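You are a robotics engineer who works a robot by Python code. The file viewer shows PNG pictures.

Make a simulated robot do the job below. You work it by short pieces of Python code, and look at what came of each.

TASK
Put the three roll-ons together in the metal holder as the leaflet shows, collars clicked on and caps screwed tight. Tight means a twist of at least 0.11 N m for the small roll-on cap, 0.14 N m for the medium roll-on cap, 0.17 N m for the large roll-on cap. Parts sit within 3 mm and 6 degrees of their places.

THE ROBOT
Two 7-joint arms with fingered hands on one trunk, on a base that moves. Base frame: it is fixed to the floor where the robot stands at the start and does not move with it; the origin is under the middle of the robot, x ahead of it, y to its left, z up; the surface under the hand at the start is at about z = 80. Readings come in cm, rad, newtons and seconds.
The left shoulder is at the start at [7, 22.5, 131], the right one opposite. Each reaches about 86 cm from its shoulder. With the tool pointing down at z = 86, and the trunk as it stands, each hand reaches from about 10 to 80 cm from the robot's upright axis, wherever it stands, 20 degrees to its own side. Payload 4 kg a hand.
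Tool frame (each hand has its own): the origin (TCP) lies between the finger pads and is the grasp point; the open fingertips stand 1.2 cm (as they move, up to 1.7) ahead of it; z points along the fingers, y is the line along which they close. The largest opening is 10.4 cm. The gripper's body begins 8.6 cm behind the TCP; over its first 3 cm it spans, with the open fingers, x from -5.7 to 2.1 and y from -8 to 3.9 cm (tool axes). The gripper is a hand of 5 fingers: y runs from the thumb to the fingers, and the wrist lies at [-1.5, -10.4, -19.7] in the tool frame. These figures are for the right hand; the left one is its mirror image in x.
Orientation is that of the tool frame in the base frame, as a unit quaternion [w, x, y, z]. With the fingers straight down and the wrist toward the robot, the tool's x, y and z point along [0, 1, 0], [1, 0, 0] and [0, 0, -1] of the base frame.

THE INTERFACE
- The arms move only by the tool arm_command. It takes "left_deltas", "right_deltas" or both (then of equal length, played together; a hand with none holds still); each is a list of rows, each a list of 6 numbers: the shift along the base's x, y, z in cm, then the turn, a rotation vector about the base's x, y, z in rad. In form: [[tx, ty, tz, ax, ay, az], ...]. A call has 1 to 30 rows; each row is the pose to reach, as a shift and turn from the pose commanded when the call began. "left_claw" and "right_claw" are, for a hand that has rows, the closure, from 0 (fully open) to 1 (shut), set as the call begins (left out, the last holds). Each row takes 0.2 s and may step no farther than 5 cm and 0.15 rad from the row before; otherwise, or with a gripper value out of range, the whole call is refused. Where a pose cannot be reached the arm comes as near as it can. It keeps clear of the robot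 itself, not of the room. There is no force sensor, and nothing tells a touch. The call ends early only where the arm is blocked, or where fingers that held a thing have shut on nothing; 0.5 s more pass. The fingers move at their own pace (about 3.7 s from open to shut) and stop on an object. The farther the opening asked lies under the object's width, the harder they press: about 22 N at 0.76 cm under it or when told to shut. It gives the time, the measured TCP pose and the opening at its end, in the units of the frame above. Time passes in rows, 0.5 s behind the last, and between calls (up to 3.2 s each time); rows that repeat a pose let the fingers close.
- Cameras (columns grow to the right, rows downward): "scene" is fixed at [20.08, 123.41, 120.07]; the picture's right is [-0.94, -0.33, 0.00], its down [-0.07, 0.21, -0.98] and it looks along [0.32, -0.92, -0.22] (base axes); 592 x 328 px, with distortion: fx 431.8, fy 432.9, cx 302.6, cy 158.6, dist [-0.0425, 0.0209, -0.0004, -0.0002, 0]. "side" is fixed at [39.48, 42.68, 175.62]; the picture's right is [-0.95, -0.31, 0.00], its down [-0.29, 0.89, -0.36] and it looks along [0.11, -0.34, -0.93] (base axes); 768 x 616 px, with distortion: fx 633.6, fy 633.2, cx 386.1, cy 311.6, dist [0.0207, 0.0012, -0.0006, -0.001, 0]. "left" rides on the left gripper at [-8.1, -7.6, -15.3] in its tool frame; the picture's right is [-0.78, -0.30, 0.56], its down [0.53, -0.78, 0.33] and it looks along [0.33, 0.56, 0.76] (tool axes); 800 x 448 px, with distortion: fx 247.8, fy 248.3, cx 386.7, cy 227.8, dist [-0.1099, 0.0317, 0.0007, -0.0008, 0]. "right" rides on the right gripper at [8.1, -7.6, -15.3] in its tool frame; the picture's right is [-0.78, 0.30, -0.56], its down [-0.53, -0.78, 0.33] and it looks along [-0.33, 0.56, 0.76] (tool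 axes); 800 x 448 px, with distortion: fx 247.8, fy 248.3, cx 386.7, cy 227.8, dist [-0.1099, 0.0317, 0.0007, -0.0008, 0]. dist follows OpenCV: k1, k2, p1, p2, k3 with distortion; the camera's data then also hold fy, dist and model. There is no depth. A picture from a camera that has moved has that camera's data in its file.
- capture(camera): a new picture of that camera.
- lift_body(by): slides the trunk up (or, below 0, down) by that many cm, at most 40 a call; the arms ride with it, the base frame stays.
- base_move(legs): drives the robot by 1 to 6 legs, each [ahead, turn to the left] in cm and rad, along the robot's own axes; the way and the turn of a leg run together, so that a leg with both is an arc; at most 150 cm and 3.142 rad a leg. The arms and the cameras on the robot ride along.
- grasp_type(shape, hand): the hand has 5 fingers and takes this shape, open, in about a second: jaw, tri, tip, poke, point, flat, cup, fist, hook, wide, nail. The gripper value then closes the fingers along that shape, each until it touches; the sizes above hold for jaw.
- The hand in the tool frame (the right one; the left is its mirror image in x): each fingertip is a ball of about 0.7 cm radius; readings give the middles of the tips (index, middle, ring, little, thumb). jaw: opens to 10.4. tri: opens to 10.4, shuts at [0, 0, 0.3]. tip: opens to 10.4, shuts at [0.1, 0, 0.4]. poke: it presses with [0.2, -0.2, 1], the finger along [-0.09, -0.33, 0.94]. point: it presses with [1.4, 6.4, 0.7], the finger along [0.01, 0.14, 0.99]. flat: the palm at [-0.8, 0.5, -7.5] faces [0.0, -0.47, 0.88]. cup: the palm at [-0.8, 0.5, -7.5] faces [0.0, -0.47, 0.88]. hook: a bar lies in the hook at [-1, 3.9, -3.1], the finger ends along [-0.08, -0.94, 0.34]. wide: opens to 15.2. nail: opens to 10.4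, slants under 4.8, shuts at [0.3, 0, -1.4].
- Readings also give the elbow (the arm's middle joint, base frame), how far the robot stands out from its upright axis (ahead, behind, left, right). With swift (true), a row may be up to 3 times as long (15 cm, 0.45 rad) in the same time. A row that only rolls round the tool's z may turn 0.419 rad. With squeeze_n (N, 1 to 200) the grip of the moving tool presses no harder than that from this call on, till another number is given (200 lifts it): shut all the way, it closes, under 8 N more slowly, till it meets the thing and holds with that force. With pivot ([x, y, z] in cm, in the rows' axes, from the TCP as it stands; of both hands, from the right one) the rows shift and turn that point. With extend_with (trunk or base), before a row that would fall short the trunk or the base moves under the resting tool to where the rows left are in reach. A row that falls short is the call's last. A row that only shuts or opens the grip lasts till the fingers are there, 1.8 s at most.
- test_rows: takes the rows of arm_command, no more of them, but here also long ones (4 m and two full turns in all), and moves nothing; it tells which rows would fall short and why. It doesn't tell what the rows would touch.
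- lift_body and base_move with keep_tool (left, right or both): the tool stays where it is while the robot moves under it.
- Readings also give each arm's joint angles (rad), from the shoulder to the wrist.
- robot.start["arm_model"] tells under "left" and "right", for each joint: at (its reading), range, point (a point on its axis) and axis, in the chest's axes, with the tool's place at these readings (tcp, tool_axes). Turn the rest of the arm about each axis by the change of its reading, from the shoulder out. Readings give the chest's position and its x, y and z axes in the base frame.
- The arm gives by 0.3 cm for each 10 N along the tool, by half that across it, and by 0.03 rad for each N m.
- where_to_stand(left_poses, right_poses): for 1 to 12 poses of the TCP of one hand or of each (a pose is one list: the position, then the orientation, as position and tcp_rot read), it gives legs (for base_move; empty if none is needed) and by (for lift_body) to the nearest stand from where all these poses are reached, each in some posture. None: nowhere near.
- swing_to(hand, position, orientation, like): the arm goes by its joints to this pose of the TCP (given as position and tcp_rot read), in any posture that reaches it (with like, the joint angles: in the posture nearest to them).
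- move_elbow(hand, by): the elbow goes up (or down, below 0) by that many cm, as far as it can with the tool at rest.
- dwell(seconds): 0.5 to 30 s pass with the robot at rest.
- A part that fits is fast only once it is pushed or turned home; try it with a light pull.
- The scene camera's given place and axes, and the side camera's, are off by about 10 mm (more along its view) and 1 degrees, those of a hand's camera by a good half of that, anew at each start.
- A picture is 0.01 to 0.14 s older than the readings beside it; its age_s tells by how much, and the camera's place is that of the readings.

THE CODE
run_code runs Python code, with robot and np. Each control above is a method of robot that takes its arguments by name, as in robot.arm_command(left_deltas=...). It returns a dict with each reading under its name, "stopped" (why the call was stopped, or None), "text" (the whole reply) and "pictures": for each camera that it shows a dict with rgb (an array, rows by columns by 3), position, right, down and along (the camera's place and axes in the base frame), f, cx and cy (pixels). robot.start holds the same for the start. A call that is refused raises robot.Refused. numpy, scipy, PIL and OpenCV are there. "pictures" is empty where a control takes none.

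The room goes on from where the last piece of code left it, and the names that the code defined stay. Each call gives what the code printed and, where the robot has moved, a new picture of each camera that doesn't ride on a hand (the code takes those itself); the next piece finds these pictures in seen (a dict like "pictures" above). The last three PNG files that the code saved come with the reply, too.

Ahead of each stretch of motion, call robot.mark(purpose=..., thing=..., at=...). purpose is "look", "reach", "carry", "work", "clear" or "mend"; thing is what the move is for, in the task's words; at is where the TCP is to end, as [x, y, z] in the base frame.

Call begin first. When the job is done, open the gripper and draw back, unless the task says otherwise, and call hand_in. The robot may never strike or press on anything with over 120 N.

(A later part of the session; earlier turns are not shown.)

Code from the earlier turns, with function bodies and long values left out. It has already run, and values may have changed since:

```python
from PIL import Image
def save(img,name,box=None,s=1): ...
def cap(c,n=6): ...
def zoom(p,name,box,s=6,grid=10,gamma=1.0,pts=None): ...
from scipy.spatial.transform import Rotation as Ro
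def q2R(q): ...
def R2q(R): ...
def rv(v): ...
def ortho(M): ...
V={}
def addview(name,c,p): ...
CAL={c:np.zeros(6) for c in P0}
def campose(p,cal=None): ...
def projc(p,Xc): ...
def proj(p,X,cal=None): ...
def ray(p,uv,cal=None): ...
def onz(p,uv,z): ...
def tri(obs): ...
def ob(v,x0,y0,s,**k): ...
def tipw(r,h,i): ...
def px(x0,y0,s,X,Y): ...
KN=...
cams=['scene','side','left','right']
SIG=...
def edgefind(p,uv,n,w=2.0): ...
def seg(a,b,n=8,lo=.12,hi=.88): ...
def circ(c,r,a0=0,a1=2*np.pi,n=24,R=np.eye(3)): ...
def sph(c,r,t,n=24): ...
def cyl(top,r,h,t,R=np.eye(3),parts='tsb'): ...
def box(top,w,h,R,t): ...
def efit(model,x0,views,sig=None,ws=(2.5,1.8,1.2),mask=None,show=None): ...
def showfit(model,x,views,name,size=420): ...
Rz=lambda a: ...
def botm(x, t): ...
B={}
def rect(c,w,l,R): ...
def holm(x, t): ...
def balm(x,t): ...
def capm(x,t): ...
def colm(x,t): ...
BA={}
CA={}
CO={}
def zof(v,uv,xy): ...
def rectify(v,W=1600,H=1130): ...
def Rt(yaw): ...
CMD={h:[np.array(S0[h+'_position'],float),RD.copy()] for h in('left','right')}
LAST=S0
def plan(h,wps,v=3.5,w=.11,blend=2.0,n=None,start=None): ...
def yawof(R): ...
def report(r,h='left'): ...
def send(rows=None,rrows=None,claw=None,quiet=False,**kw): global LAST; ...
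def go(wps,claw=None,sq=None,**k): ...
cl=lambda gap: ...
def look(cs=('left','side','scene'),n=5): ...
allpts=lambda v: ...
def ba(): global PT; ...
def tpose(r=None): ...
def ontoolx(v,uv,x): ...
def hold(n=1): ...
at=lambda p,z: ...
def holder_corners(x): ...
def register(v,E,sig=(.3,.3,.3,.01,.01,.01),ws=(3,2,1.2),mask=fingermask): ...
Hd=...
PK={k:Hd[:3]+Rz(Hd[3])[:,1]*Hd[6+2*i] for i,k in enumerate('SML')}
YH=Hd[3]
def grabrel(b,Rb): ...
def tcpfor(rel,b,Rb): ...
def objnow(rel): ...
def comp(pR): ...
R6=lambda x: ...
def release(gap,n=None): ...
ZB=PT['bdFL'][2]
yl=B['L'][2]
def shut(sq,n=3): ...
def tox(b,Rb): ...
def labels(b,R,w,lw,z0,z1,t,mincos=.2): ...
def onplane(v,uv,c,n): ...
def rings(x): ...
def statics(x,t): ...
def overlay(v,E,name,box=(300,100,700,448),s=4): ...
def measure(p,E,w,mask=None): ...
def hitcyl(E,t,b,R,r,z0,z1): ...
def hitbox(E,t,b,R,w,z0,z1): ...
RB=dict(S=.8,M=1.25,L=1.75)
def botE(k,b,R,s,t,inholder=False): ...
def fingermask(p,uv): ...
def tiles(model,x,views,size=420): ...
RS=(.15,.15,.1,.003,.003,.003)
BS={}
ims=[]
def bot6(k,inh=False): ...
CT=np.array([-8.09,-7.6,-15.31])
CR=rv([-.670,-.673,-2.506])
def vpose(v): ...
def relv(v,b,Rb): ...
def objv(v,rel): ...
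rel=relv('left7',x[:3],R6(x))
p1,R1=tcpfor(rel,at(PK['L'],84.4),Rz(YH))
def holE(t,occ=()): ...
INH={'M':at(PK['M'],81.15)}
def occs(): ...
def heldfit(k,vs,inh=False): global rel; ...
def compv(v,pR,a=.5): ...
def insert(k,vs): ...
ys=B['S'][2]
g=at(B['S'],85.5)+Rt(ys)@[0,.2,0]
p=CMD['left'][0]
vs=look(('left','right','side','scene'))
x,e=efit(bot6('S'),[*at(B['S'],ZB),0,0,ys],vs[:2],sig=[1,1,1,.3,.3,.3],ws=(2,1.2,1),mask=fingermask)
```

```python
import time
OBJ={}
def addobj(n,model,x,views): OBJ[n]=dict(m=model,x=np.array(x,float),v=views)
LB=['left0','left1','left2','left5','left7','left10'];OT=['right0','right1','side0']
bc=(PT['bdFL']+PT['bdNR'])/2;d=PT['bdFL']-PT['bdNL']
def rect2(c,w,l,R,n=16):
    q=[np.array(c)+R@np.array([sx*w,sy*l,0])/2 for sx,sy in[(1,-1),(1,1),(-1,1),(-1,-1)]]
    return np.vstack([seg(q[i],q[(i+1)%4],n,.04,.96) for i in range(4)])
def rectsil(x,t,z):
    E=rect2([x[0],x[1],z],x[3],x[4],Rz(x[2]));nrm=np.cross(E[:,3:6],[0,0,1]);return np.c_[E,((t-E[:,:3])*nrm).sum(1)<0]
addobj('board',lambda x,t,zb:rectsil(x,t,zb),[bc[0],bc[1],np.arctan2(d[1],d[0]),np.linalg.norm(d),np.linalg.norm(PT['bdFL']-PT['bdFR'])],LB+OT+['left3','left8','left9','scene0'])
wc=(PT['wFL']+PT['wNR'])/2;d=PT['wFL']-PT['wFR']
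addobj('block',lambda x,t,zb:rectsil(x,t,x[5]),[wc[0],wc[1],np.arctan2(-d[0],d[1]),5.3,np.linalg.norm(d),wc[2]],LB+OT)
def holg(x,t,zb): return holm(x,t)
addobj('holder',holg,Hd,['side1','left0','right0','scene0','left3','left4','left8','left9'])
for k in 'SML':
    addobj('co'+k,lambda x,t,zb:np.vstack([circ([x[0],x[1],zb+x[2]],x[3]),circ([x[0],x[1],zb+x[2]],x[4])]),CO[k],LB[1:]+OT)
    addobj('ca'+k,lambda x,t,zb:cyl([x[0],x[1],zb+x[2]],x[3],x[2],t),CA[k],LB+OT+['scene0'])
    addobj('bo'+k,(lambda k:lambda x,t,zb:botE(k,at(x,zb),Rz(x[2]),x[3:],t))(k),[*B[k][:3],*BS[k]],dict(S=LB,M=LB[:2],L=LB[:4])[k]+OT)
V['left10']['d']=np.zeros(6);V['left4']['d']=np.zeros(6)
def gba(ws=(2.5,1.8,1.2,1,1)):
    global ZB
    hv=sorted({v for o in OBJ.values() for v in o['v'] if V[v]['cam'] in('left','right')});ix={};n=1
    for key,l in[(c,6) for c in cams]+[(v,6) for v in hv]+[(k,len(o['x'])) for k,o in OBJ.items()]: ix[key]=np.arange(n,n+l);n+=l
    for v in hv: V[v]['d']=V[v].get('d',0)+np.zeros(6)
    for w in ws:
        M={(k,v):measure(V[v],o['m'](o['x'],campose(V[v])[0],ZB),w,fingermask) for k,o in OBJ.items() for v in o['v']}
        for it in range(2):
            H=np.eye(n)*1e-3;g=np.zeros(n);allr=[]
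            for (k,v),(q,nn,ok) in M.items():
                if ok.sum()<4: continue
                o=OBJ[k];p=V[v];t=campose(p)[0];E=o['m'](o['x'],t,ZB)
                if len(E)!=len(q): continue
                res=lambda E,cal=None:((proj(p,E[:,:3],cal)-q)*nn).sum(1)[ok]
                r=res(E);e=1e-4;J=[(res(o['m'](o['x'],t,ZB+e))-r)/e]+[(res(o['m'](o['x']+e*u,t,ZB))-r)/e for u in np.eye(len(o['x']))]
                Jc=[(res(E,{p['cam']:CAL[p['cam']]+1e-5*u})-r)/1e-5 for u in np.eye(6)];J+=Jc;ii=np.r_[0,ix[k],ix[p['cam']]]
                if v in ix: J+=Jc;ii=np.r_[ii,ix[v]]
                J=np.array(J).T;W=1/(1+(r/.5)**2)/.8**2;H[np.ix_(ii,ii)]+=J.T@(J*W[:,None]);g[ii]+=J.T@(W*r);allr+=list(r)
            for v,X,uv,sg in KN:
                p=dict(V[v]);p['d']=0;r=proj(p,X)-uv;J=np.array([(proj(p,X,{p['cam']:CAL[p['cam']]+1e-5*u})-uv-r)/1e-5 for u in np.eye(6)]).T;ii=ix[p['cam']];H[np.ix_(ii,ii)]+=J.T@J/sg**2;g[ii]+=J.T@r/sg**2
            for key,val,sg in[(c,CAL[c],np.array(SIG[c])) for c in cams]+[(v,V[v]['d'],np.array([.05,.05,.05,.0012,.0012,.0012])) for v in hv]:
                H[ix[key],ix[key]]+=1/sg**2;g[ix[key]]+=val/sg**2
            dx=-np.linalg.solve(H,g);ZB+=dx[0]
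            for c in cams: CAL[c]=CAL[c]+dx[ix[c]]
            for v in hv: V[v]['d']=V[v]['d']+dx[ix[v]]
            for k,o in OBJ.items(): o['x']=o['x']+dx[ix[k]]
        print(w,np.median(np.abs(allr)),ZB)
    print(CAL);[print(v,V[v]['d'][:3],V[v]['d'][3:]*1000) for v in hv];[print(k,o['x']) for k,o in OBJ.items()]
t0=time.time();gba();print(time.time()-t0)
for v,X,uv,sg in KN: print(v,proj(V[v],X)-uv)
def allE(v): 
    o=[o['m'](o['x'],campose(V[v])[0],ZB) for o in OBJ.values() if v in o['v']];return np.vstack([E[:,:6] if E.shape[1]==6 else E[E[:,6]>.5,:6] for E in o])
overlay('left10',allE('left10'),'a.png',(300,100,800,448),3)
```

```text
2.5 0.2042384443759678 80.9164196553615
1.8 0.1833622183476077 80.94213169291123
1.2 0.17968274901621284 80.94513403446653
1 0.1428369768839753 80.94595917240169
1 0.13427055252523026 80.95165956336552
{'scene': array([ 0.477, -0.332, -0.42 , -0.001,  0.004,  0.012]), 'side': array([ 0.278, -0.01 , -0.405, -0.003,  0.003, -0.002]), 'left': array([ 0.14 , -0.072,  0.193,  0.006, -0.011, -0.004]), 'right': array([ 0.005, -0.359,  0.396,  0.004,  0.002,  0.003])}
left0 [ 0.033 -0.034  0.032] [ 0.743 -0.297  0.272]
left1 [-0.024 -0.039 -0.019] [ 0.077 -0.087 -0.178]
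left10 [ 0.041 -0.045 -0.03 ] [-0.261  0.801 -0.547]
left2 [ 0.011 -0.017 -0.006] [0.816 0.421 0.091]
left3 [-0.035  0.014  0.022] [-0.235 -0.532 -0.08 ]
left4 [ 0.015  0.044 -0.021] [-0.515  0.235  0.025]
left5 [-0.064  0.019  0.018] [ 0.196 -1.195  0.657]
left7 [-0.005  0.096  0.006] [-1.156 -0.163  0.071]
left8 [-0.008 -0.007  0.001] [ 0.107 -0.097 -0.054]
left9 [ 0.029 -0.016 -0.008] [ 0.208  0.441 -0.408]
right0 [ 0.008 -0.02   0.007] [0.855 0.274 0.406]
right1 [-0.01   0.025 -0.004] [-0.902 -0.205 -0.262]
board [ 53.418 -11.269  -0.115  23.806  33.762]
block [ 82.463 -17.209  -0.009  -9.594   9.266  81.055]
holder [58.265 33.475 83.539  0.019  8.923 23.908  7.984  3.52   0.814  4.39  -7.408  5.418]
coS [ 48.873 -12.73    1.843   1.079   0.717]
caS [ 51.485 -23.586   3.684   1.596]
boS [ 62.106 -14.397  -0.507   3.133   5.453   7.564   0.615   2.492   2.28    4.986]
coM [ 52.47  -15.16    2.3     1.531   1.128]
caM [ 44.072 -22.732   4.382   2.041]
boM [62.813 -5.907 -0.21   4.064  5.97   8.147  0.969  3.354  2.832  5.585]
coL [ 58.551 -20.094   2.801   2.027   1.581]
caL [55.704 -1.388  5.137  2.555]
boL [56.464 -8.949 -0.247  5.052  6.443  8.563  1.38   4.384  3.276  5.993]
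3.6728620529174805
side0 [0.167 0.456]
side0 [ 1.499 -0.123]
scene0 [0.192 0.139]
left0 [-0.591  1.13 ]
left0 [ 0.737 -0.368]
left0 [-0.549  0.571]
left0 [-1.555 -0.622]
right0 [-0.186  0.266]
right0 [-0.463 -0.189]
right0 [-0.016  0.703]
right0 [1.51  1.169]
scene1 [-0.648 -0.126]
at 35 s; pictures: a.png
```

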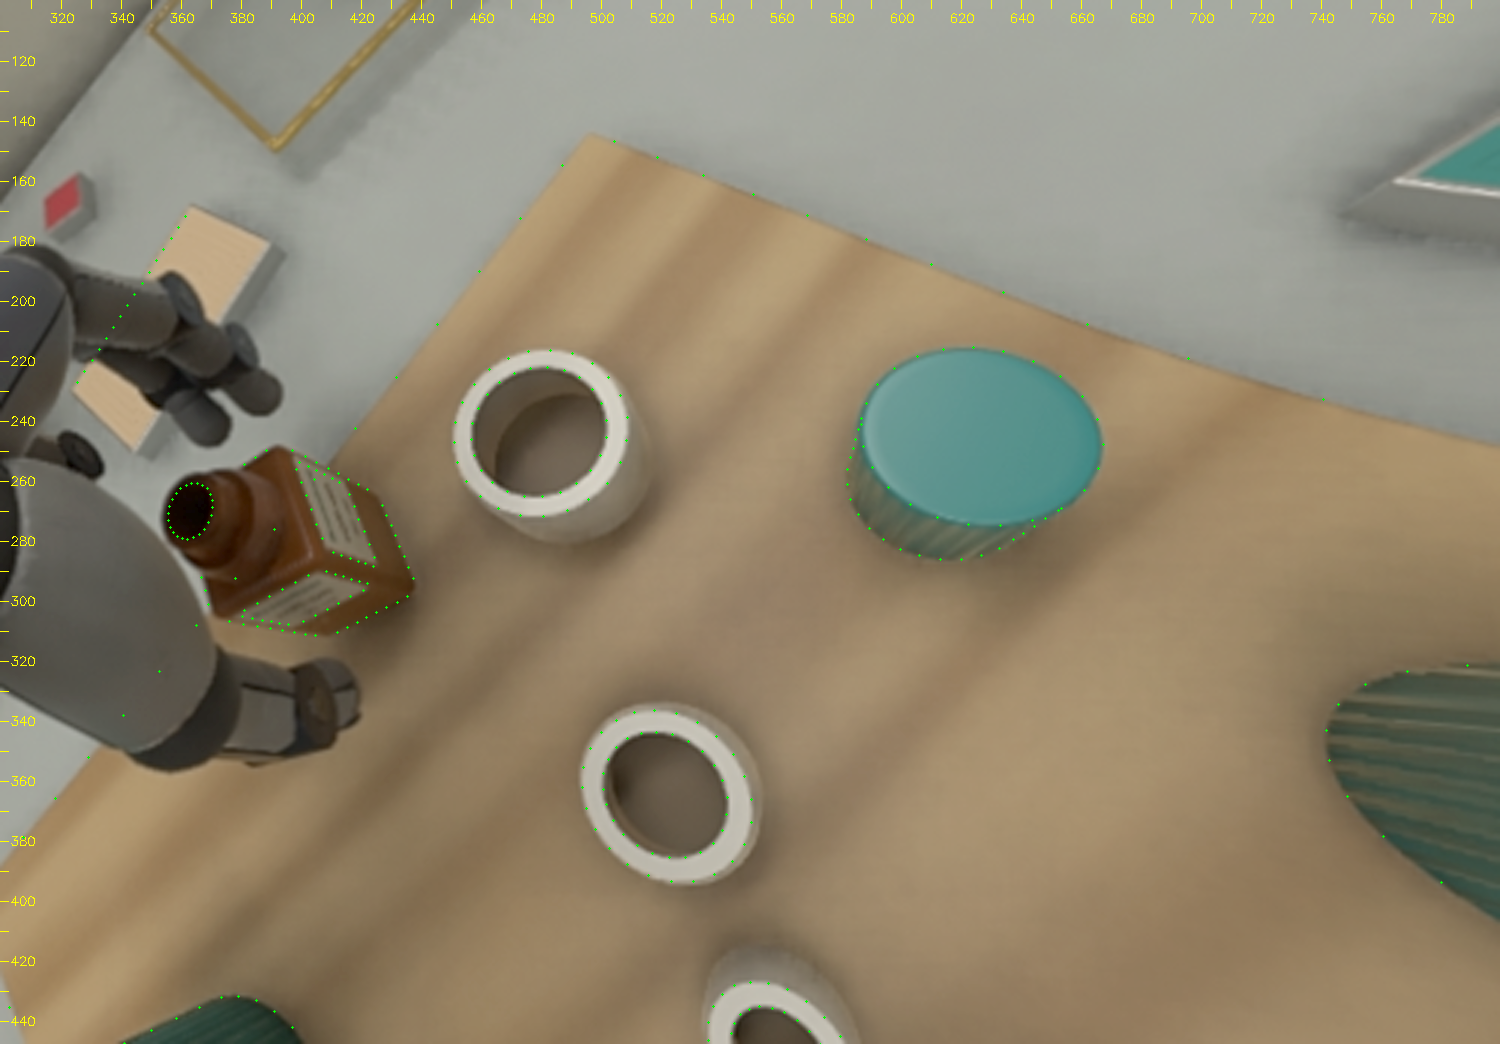

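```python
Hd=OBJ['holder']['x'];PK={k:Hd[:3]+Rz(Hd[3])[:,1]*Hd[6+2*i] for i,k in enumerate('SML')};YH=Hd[3]
for k in 'SML': CO[k]=OBJ['co'+k]['x'];CA[k]=OBJ['ca'+k]['x'];B[k]=OBJ['bo'+k]['x'][:7];BS[k]=OBJ['bo'+k]['x'][3:]
del OBJ['block']
y,e=efit(lambda x,t:rect2(x[[0,1,5]],x[3],x[4],Rz(x[2])),[*OBJ['board']['x'],80.75],OBJ['board']['v'],mask=fingermask);print('board',y,e)
y,e=efit(lambda x,t:np.vstack([cyl([*CO[k][:2],ZB+CO[k][2]],CO[k][3]+.02,ZB+CO[k][2]-x[0],t,parts='b') for k in 'SML']),[80.75],['left5','right1','side0','left1','left2'],mask=fingermask);print('collar foot',y,e)
print(relv('left10',at(B['S'],ZB),Rz(B['S'][2]))[0])
shut(20,2)
vs=look(('left','right'));V[vs[0]]['d']=V['left10']['d']
x,e=efit(bot6('S'),[*at(B['S'],ZB),0,0,ys],vs[:2],sig=[1,1,1,.3,.3,.3],ws=(2.5,2,1.2,1),mask=fingermask);rel=relv(vs[0],x[:3],R6(x));print(x,e,rel[0])
assert e<.35 and abs(x[3:5]).max()<.08
p1,R1=tcpfor(rel,at(PK['S'],84.6),Rz(YH));p=CMD['left'][0]
robot.mark(purpose='carry',thing='small roll-on bottle',at=(p1-[0,0,3.4]).tolist())
go([(at(p,92),ys,2.),([60,10,97.5],-.25),(at(p1,97.5),R1),(at(p1,93),R1,1.8),(p1,R1,1.5)])
vs=look(('left','scene'));x=heldfit('S',vs)
```

```text
board [ 53.449 -11.268  -0.115  23.902  33.908  80.833] 0.19
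collar foot [80.704] 0.45
[-0.125 -0.094  4.578]
t 37.7 stop None pos [62.38, -14.48, 85.63] err [ 0.159 -0.051  0.13 ] rerr [-0.005  0.001  0.005] gap 2.38
[[-0.91, 1.71, 0.54], [0.99, 1.78, 0.36], [2.33, -0.64, -6.0], [3.5, -0.8, -6.67], [0.03, -2.44, 0.29]]
t 38.4 stop None pos [62.4, -14.47, 85.63] err [ 0.179 -0.041  0.13 ] rerr [-0.005  0.001  0.005] gap 2.29
[[-0.91, 1.71, 0.54], [0.99, 1.78, 0.36], [2.44, -0.62, -6.46], [3.55, -0.69, -6.97], [-0.02, -2.45, 0.29]]
['left11', 'right11']
[ 61.826 -14.3    81.285   0.014  -0.013  -0.553] 0.24 [-0.143 -0.404  4.307]
t 44.1 stop None pos [58.53, 41.85, 89.05] err [0.02  0.132 0.148] rerr [ 0.006 -0.002  0.   ] gap 2.27
['left12', 'scene12']
(array([-0.029,  0.058,  0.032,  0.001, -0.001,  0.001]), np.float64(0.11549275371489903))
[58.066 41.555 84.663  0.009 -0.002  0.02 ] [58.146 41.645 84.41   0.01   0.017  0.03 ] 0.24 [58.111 41.458 83.539] hand-cmd [-0.054  0.059  0.066]
at 44 s; pictures: scene, side, a.png
```

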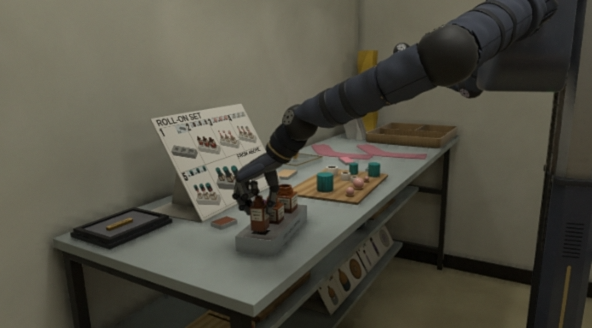

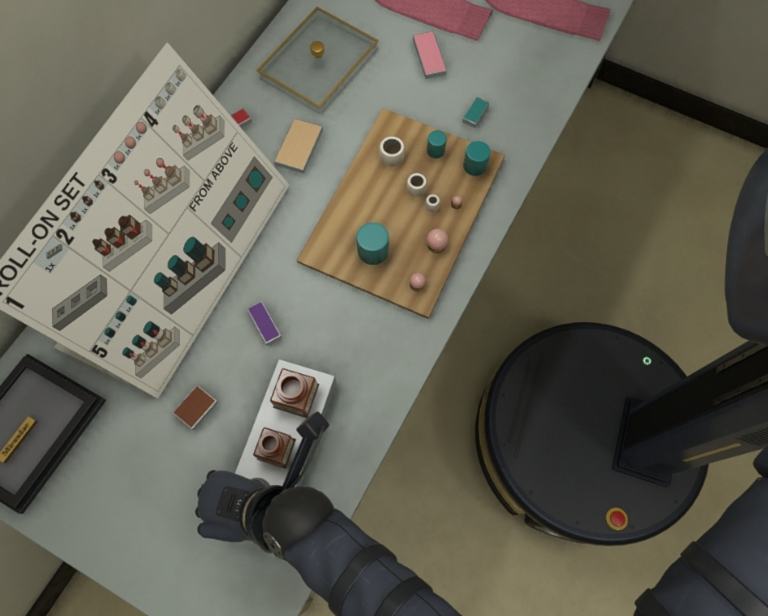

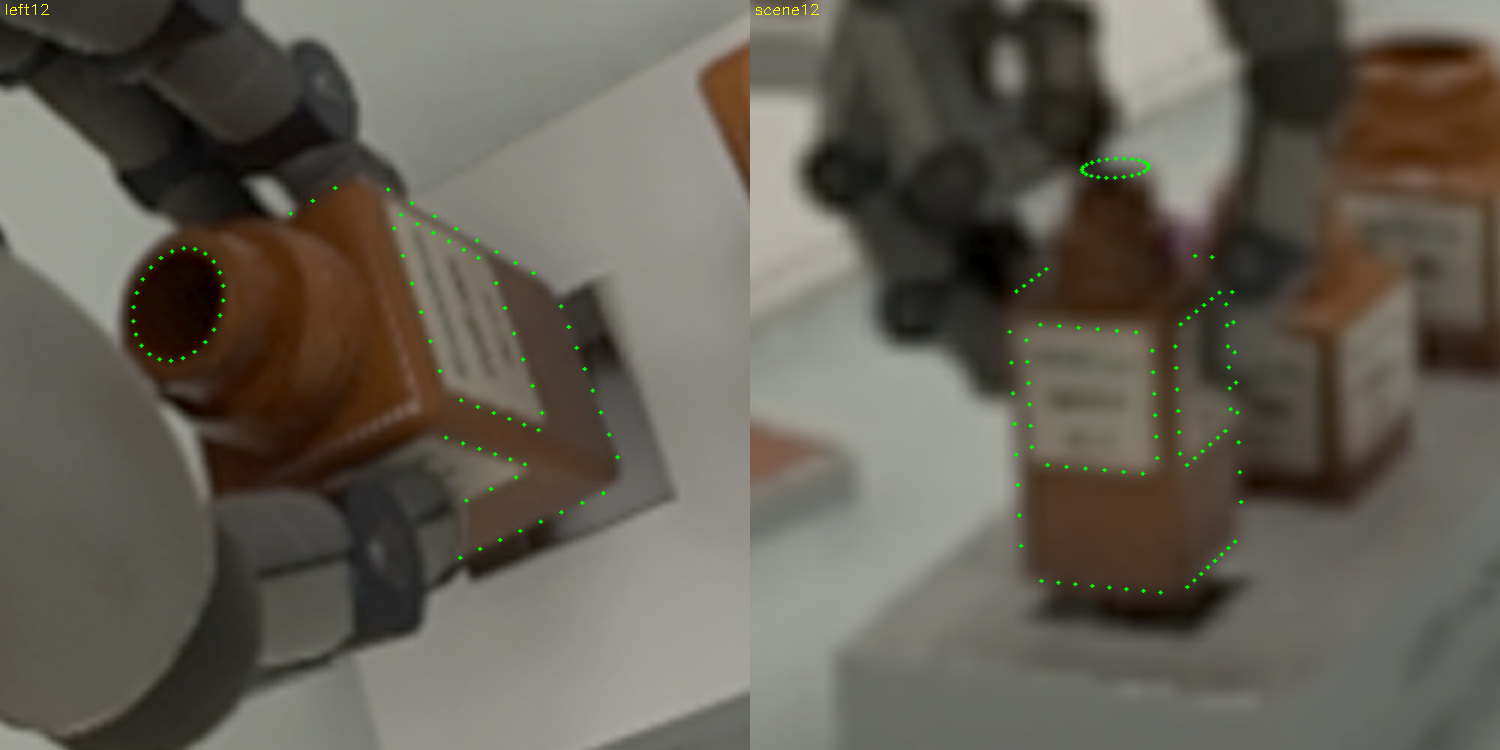

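```python
def insert(k,vs,off=(0,0,0)):
    w1=compv(vs[0],tcpfor(rel,at(PK[k]+off,84.05),Rz(YH)));w2=compv(vs[0],tcpfor(rel,at(PK[k]+off,81.3),Rz(YH)))
    go([(*w1,.25),(*w2,.7)],blend=1)
insert('S',vs,np.array([-.02,-.03,0]))
vs=look(('left','scene'));x=heldfit('S',vs,True);print(LAST['left_joint angles'],LAST['left_elbow'])
for k,vv in dict(S=['left5','left7','right0','right1','side0'],M=['right0','left0','right1','side3','scene0'],L=['right0','left0','right1','side3','scene0','left5']).items():
    BA[k],e=efit(balm,[*(PT['ba'+k]+[.05,-.05,0]),RB[k]],vv,sig=[1,1,1,.03],ws=(1.2,1,.8));print('ball',k,BA[k],e,PT['ba'+k])
    ims=tiles(balm,BA[k],vv[:5],320) if k=='S' else np.vstack([ims,tiles(balm,BA[k],vv[:5],320)])
Image.fromarray(ims).save('b.png')
```

```text
t 45.8 stop None pos [58.4, 41.53, 86.02] err [ 0.048 -0.046  0.192] rerr [-0.001  0.001  0.003] gap 2.27
['left13', 'scene13']
(array([ 0.01 ,  0.054,  0.006,  0.003, -0.   ,  0.002]), np.float64(0.09970556742948385))
[58.026 41.387 81.401 -0.002  0.002  0.02 ] [58.096 41.384 81.344 -0.004 -0.004  0.037] 0.25 [58.111 41.458 83.539] hand-cmd [-0.084 -0.002  0.133]
[0.869, 1.058, -1.36, 1.37, 0.86, -0.527, 0.733] [21.24, 50.14, 120.06]
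ball S [ 45.023 -14.296  82.138   0.792] 0.3 [ 44.937 -14.218  82.128]
ball M [46.908  2.079 82.37   1.224] 0.25 [46.837  2.101 82.427]
ball L [45.999 -5.87  82.78   1.749] 0.18 [45.882 -5.851 82.918]
at 46 s; pictures: scene, side, a.png, b.png
```

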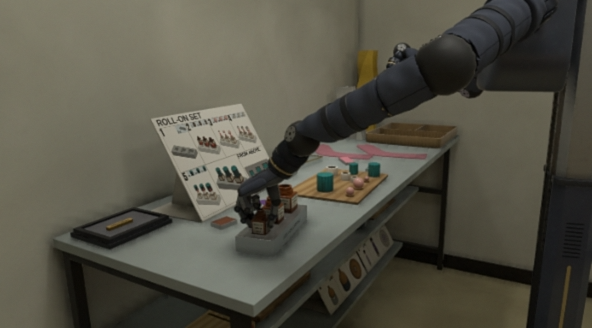

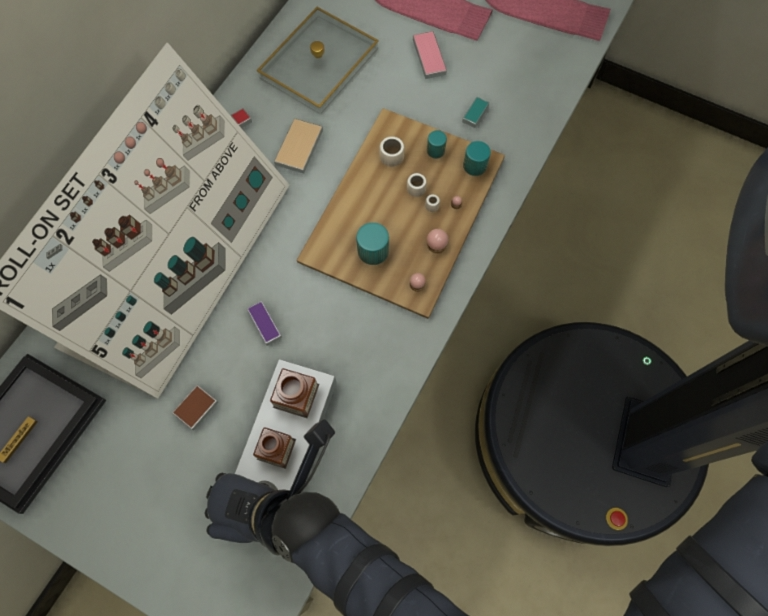

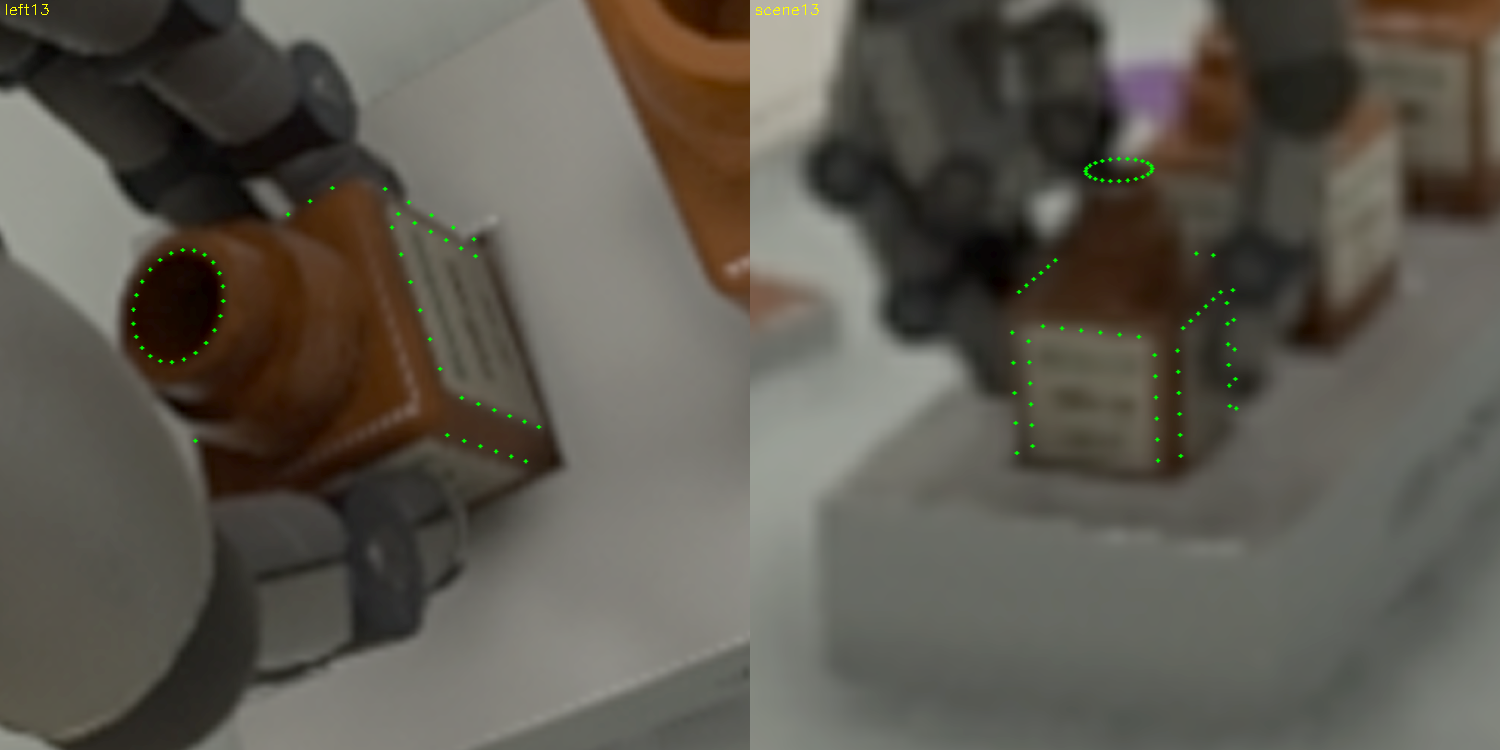

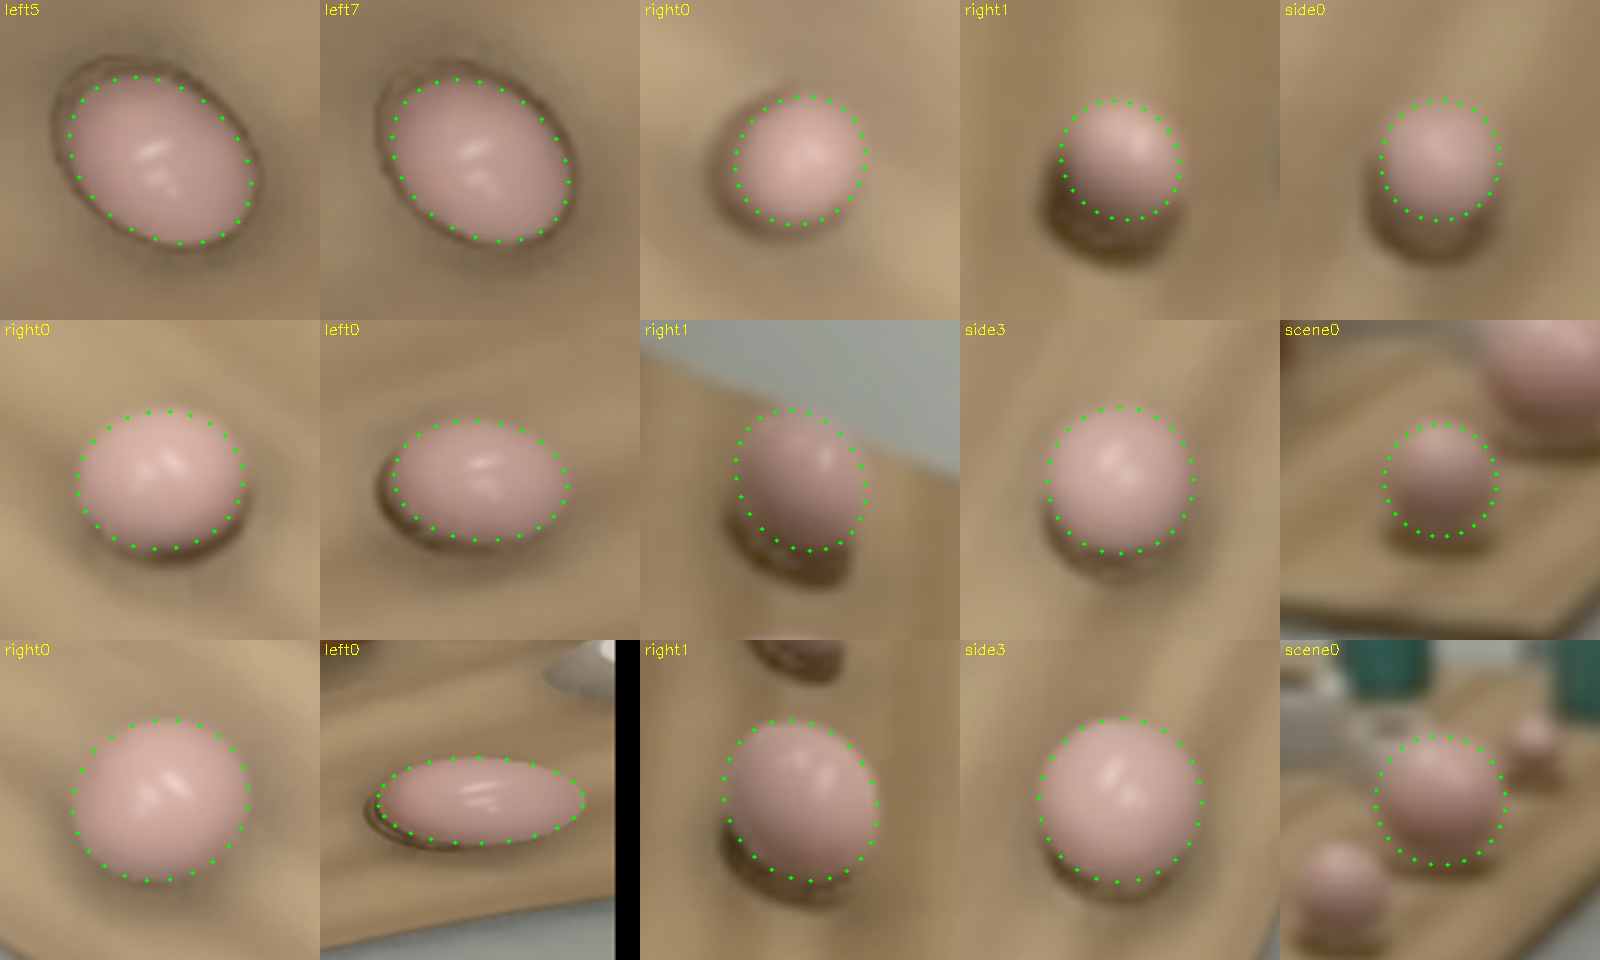

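```python
INH['S']=x[:3].copy()
robot.mark(purpose='clear',thing='small roll-on bottle',at=at(CMD['left'][0],94).tolist())
release(5.3)
yb=-.2;g=BA['L'][:3]+Rt(yb)@[0,.1,-.2]
robot.mark(purpose='reach',thing='large roll-on ball',at=g.tolist())
p=CMD['left'][0]
go([(at(p,95),YH,2.5),([51,16,95],-.1),(at(g,90),yb),(at(g,86),yb,2.),(g,yb,1.3)])
vs=look(('left','right','side','scene'));print(LAST['left_fingertips'],LAST['left_joint angles'],LAST['left_elbow'])
def ballfit(k,vs,c,sig=(1,1,1),ws=(3,2,1.2,1),name='a.png'):
    y,e=efit(balm,[*c,RB[k]],vs,sig=[*sig,.002],ws=ws,mask=fingermask);print('ball',y,e,'in tool',relv(vs[0],y[:3],np.eye(3))[0]);showfit(balm,y,vs,name,500);return y
y=ballfit('L',vs[:2],BA['L'][:3])
ims=[];BH={}
for k,vv in dict(S=['left13'],M=['left12','left13'],L=['left9']).items():
    vv=vv+vs[2:]
    BH[k],e=efit(bot6(k,True),[*at(PK[k],81.35),0,0,YH],vv,sig=[1,1,1,.001,.001,.3],ws=(2,1.5,1.2,1),mask=fingermask);print(k,BH[k],e,BH[k][:2]-PK[k][:2]);ims.append(tiles(bot6(k,True),BH[k],vv[-3:],420));INH[k]=BH[k][:3]
Image.fromarray(np.vstack(ims)).save('b.png')
```

```text
t 47.5 stop None pos [58.28, 41.51, 86.0] err [-0.072 -0.066  0.172] rerr [-0.001  0.001  0.003] gap 5.26
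t 52.8 stop None pos [46.17, -5.81, 83.09] err [0.073 0.08  0.11 ] rerr [-0.002 -0.001  0.003] gap 5.26
['left14', 'right14', 'side14', 'scene14']
[[-0.92, 3.27, 0.38], [0.96, 3.35, 0.44], [2.51, -0.7, -5.44], [3.61, -0.85, -6.17], [-0.04, -3.32, 0.34]] [0.791, 0.22, -1.559, 1.595, 0.164, -1.258, 1.372] [30.23, 28.11, 108.13]
ball [45.889 -5.867 82.829  1.749] 0.22 in tool [-0.141 -0.145  0.152]
S [58.09  41.419 81.309 -0.001  0.     0.048] 0.16 [-0.021 -0.04 ]
M [58.229 34.275 81.436 -0.006 -0.003  0.017] 0.26 [-0.02  -0.015]
L [58.392 26.029 81.324 -0.004  0.004  0.032] 0.21 [-0.015 -0.04 ]
at 53 s; pictures: scene, side, a.png, b.png
```

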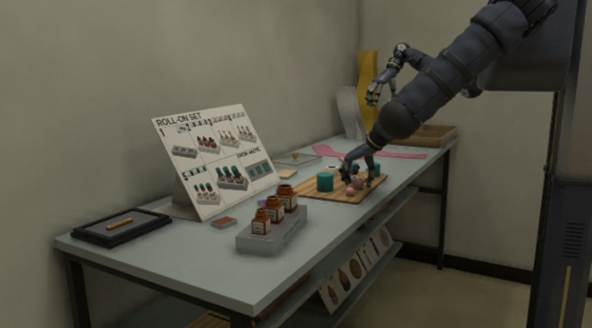

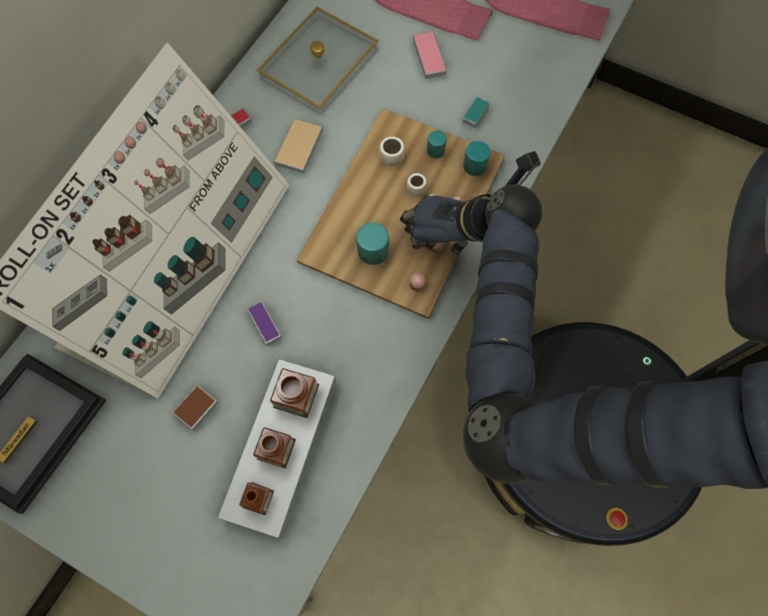

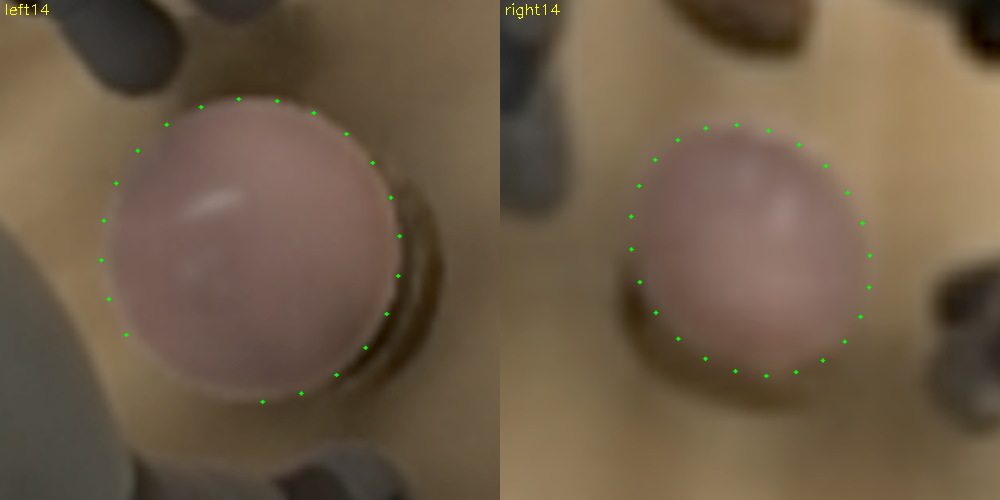

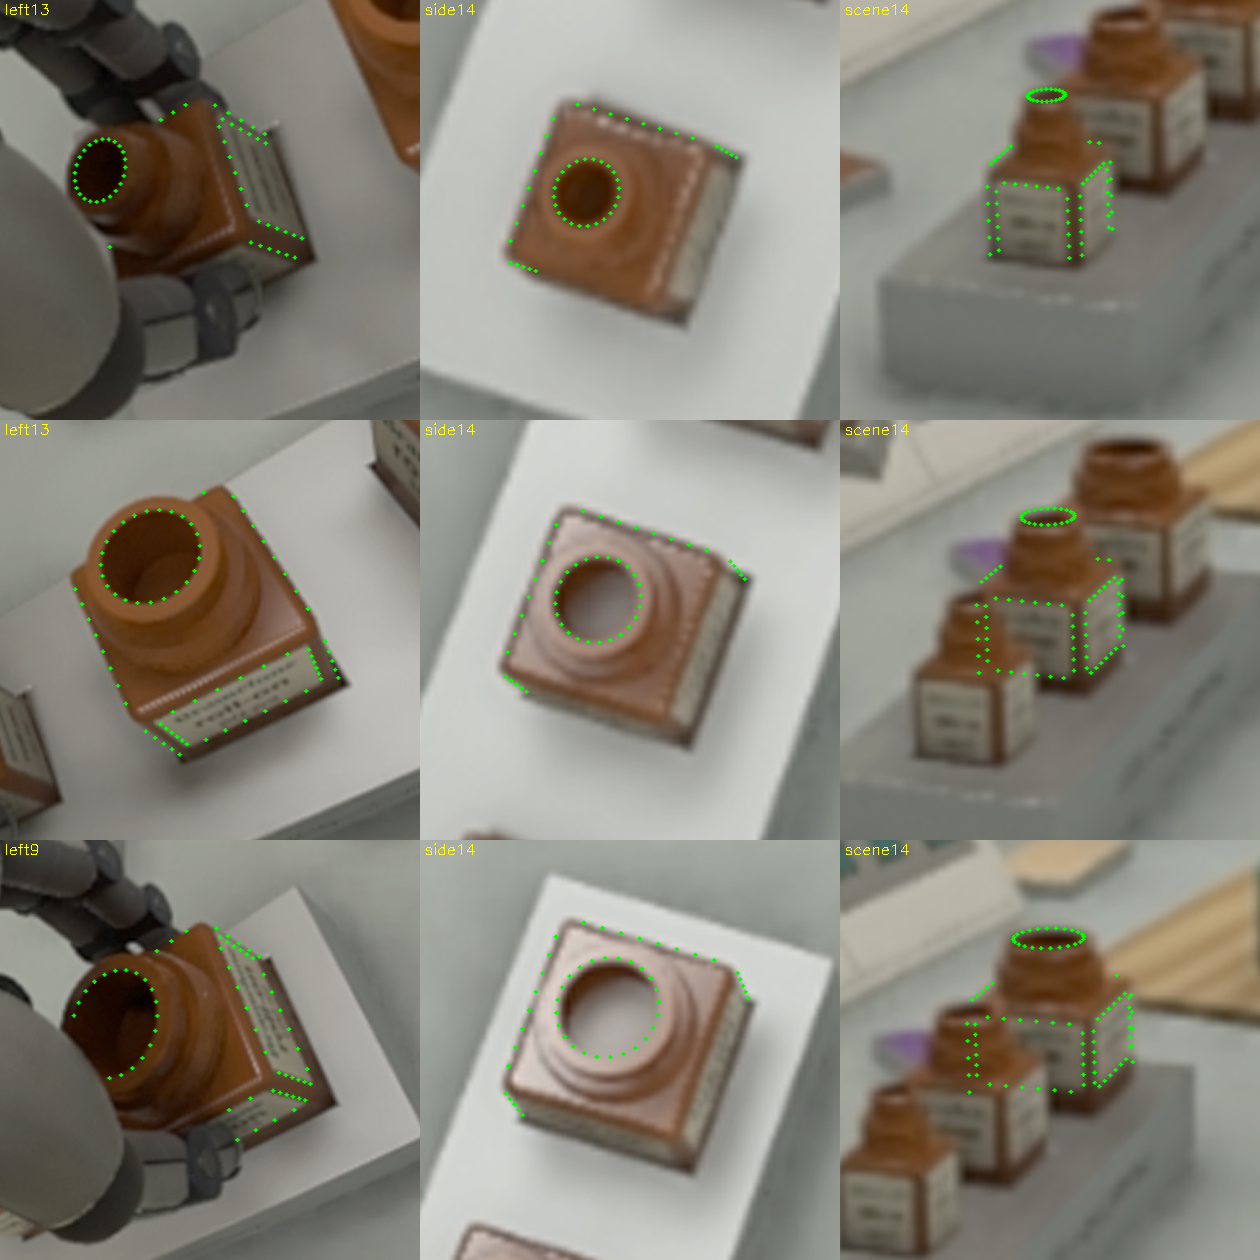

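```python
MO={k:BH[k][:3]+R6(BH[k])[:,2]*BS[k][2] for k in 'SML'};SEAT={k:MO[k]+[0,0,np.sqrt(RB[k]**2-BS[k][3]**2)] for k in 'SML'};print(MO,SEAT)
shut(9,2)
vs=look(('left','right'));y=ballfit('L',vs,y[:3],name='b.png');rb=relv(vs[0],y[:3],np.eye(3))[0]
assert np.abs(rb-[0,-.1,.2]).max()<.5 and LAST['left_finger_gap']>2
def carryball(k,rb,yaw,zt=95.5,h=.9):
    p=CMD['left'][0];R1=Rt(yaw);p1=SEAT[k]-R1@rb
    robot.mark(purpose='carry',thing=NM[k]+' roll-on ball',at=p1.tolist())
    go([(at(p,88),CMD['left'][1],2.),([(p[0]+p1[0])/2+1,15,zt],yaw/2+yawof(CMD['left'][1])/2),(at(p1,zt),R1),(p1+[0,0,h],R1,1.3)])
NM=dict(S='small',M='medium',L='large')
carryball('L',rb,0.)
def regH(v,extra=()):
    t=campose(V[v])[0];p,R=vpose(v);return register(v,holE(t,occs()+[(p-[0,0,5],np.eye(3),5.2,9)]),RS)
vs=look(('left','scene'));print(regH(vs[0]));p,R=vpose(vs[0]);y=ballfit('L',vs,p+R@rb);print(y[:3]-SEAT['L'],LAST['left_fingertips'])
```

```text
{'S': array([58.091, 41.428, 88.873]), 'M': array([58.206, 34.322, 89.583]), 'L': array([58.424, 26.064, 89.887])} {'S': array([58.091, 41.428, 89.385]), 'M': array([58.206, 34.322, 90.373]), 'L': array([58.424, 26.064, 90.963])}
t 54.7 stop None pos [46.17, -5.81, 83.1] err [0.073 0.08  0.12 ] rerr [-0.004 -0.001  0.003] gap 2.83
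[[-0.88, 1.99, 0.44], [0.88, 1.93, 0.5], [2.47, -0.71, -6.03], [3.62, -0.86, -6.61], [0.03, -2.35, 0.29]]
t 55.6 stop None pos [46.16, -5.81, 83.1] err [0.063 0.08  0.12 ] rerr [-0.004 -0.001  0.003] gap 2.69
[[-0.88, 1.99, 0.44], [0.88, 1.93, 0.5], [2.51, -0.5, -6.52], [3.7, -0.6, -7.13], [0.03, -2.35, 0.29]]
['left15', 'right15']
ball [45.909 -5.894 82.91   1.749] 0.2 in tool [-0.165 -0.104  0.086]
t 59.5 stop None pos [58.51, 26.3, 92.14] err [-0.018  0.071  0.191] rerr [ 0.    -0.003  0.001] gap 2.74
['left16', 'scene16']
(array([ 0.055, -0.01 , -0.009, -0.   ,  0.   , -0.   ]), np.float64(0.05112127680909016))
ball [58.556 26.281 91.693  1.75 ] 0.22 in tool [0.004 0.086 0.338]
[0.131 0.217 0.73 ] [[-0.88, 1.99, 0.44], [0.88, 1.93, 0.5], [2.51, -0.41, -6.6], [3.7, -0.6, -7.13], [0.09, -2.26, 0.22]]
at 60 s; pictures: scene, side, b.png, a.png
```

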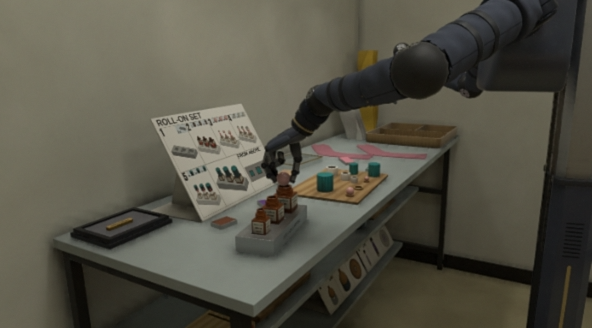

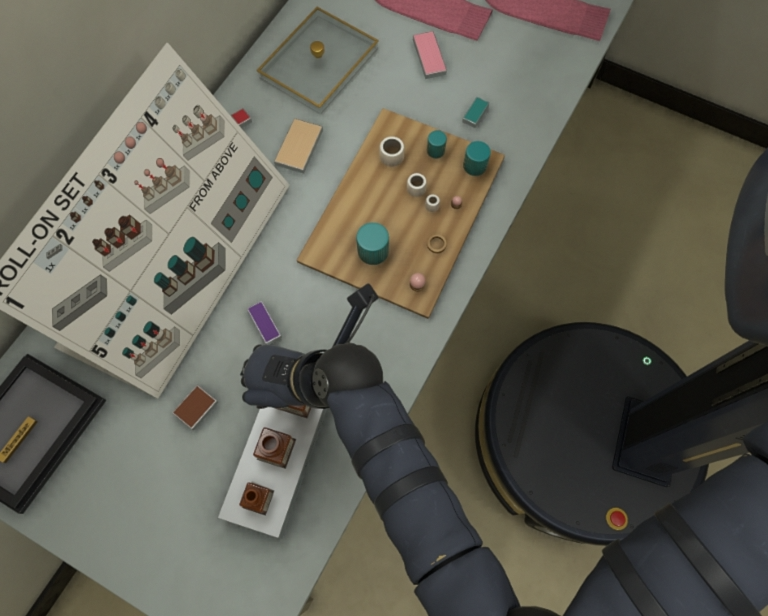

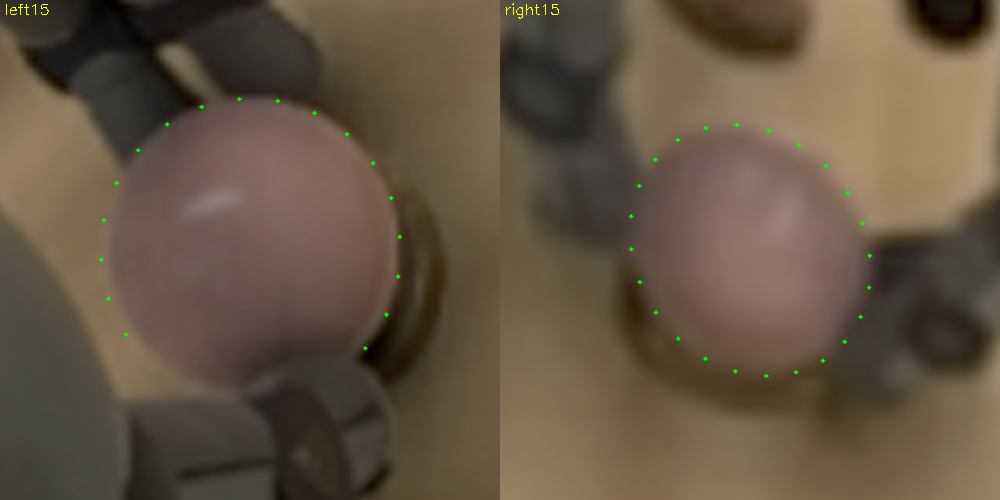

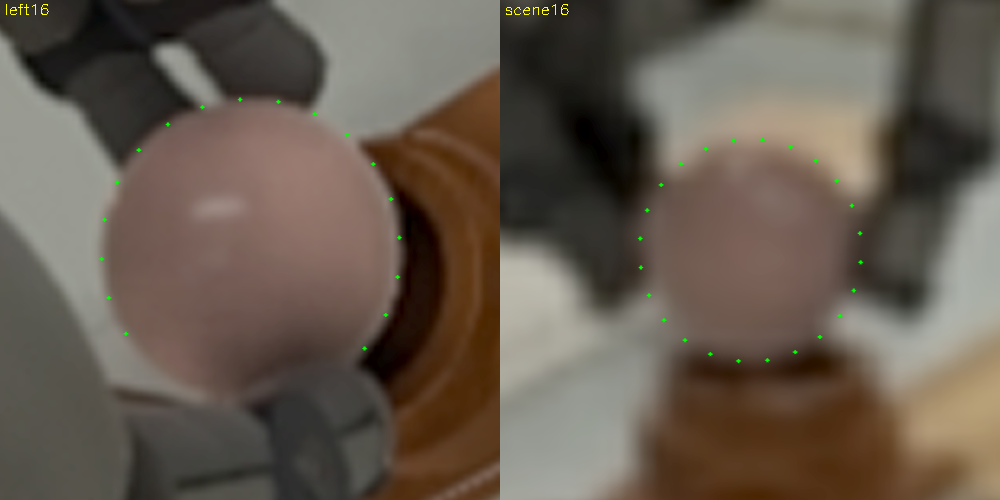

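```python
def setball(k,v,rb,gap,dz=-.03):
    R1=CMD['left'][1];w=compv(v,(SEAT[k]+[0,0,dz]-R1@rb,R1))
    go([(w[0],R1)],v=.4,blend=1)
    robot.mark(purpose='clear',thing=NM[k]+' roll-on ball',at=at(CMD['left'][0],96).tolist())
    release(gap)
    vs=look(('left','scene'));print(regH(vs[0]));y=ballfit(k,vs,SEAT[k],name='b.png');print('off seat',y[:3]-SEAT[k]);return y
y=setball('L',vs[0],np.array([-.05,0,.25]),5.0)
assert np.linalg.norm(y[:3]-SEAT['L'])<.4
yb=-.05;g=BA['M'][:3]+Rt(yb)@[0,.05,-.2]
robot.mark(purpose='reach',thing='medium roll-on ball',at=g.tolist())
p=CMD['left'][0]
go([(at(p,96.5),0,2.),([52,15,95],0),(at(g,89),yb),(at(g,85.5),yb,2.),(g,yb,1.3)])
vs=look(('left','right','side','scene'));print(LAST['left_fingertips'])
y=ballfit('M',vs[:2],BA['M'][:3],sig=(1,1,.03))
```

```text
t 60.6 stop None pos [58.4, 26.11, 91.18] err [-0.054  0.02   0.037] rerr [ 0.    -0.003  0.001] gap 2.78
t 62.2 stop None pos [58.43, 26.11, 91.2] err [-0.024  0.02   0.057] rerr [ 0.    -0.003  0.001] gap 4.9
['left17', 'scene17']
(array([ 0.048, -0.095,  0.003,  0.   ,  0.   , -0.001]), np.float64(0.06774190556737462))
ball [58.425 26.1   90.855  1.75 ] 0.14 in tool [-0.004 -0.02   0.336]
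off seat [ 0.001  0.036 -0.108]
t 66.2 stop None pos [46.9, 2.2, 82.68] err [-0.058  0.124  0.11 ] rerr [-0.004  0.002  0.005] gap 4.95
['left18', 'right18', 'side18', 'scene18']
[[-0.91, 3.19, 0.35], [0.82, 3.2, 0.38], [2.5, -0.62, -5.45], [3.76, -0.8, -6.24], [0.03, -3.33, 0.29]]
ball [46.795  1.846 82.691  1.249] 0.13 in tool [-0.258 -0.029 -0.   ]
at 66 s; pictures: scene, side, b.png, a.png
```

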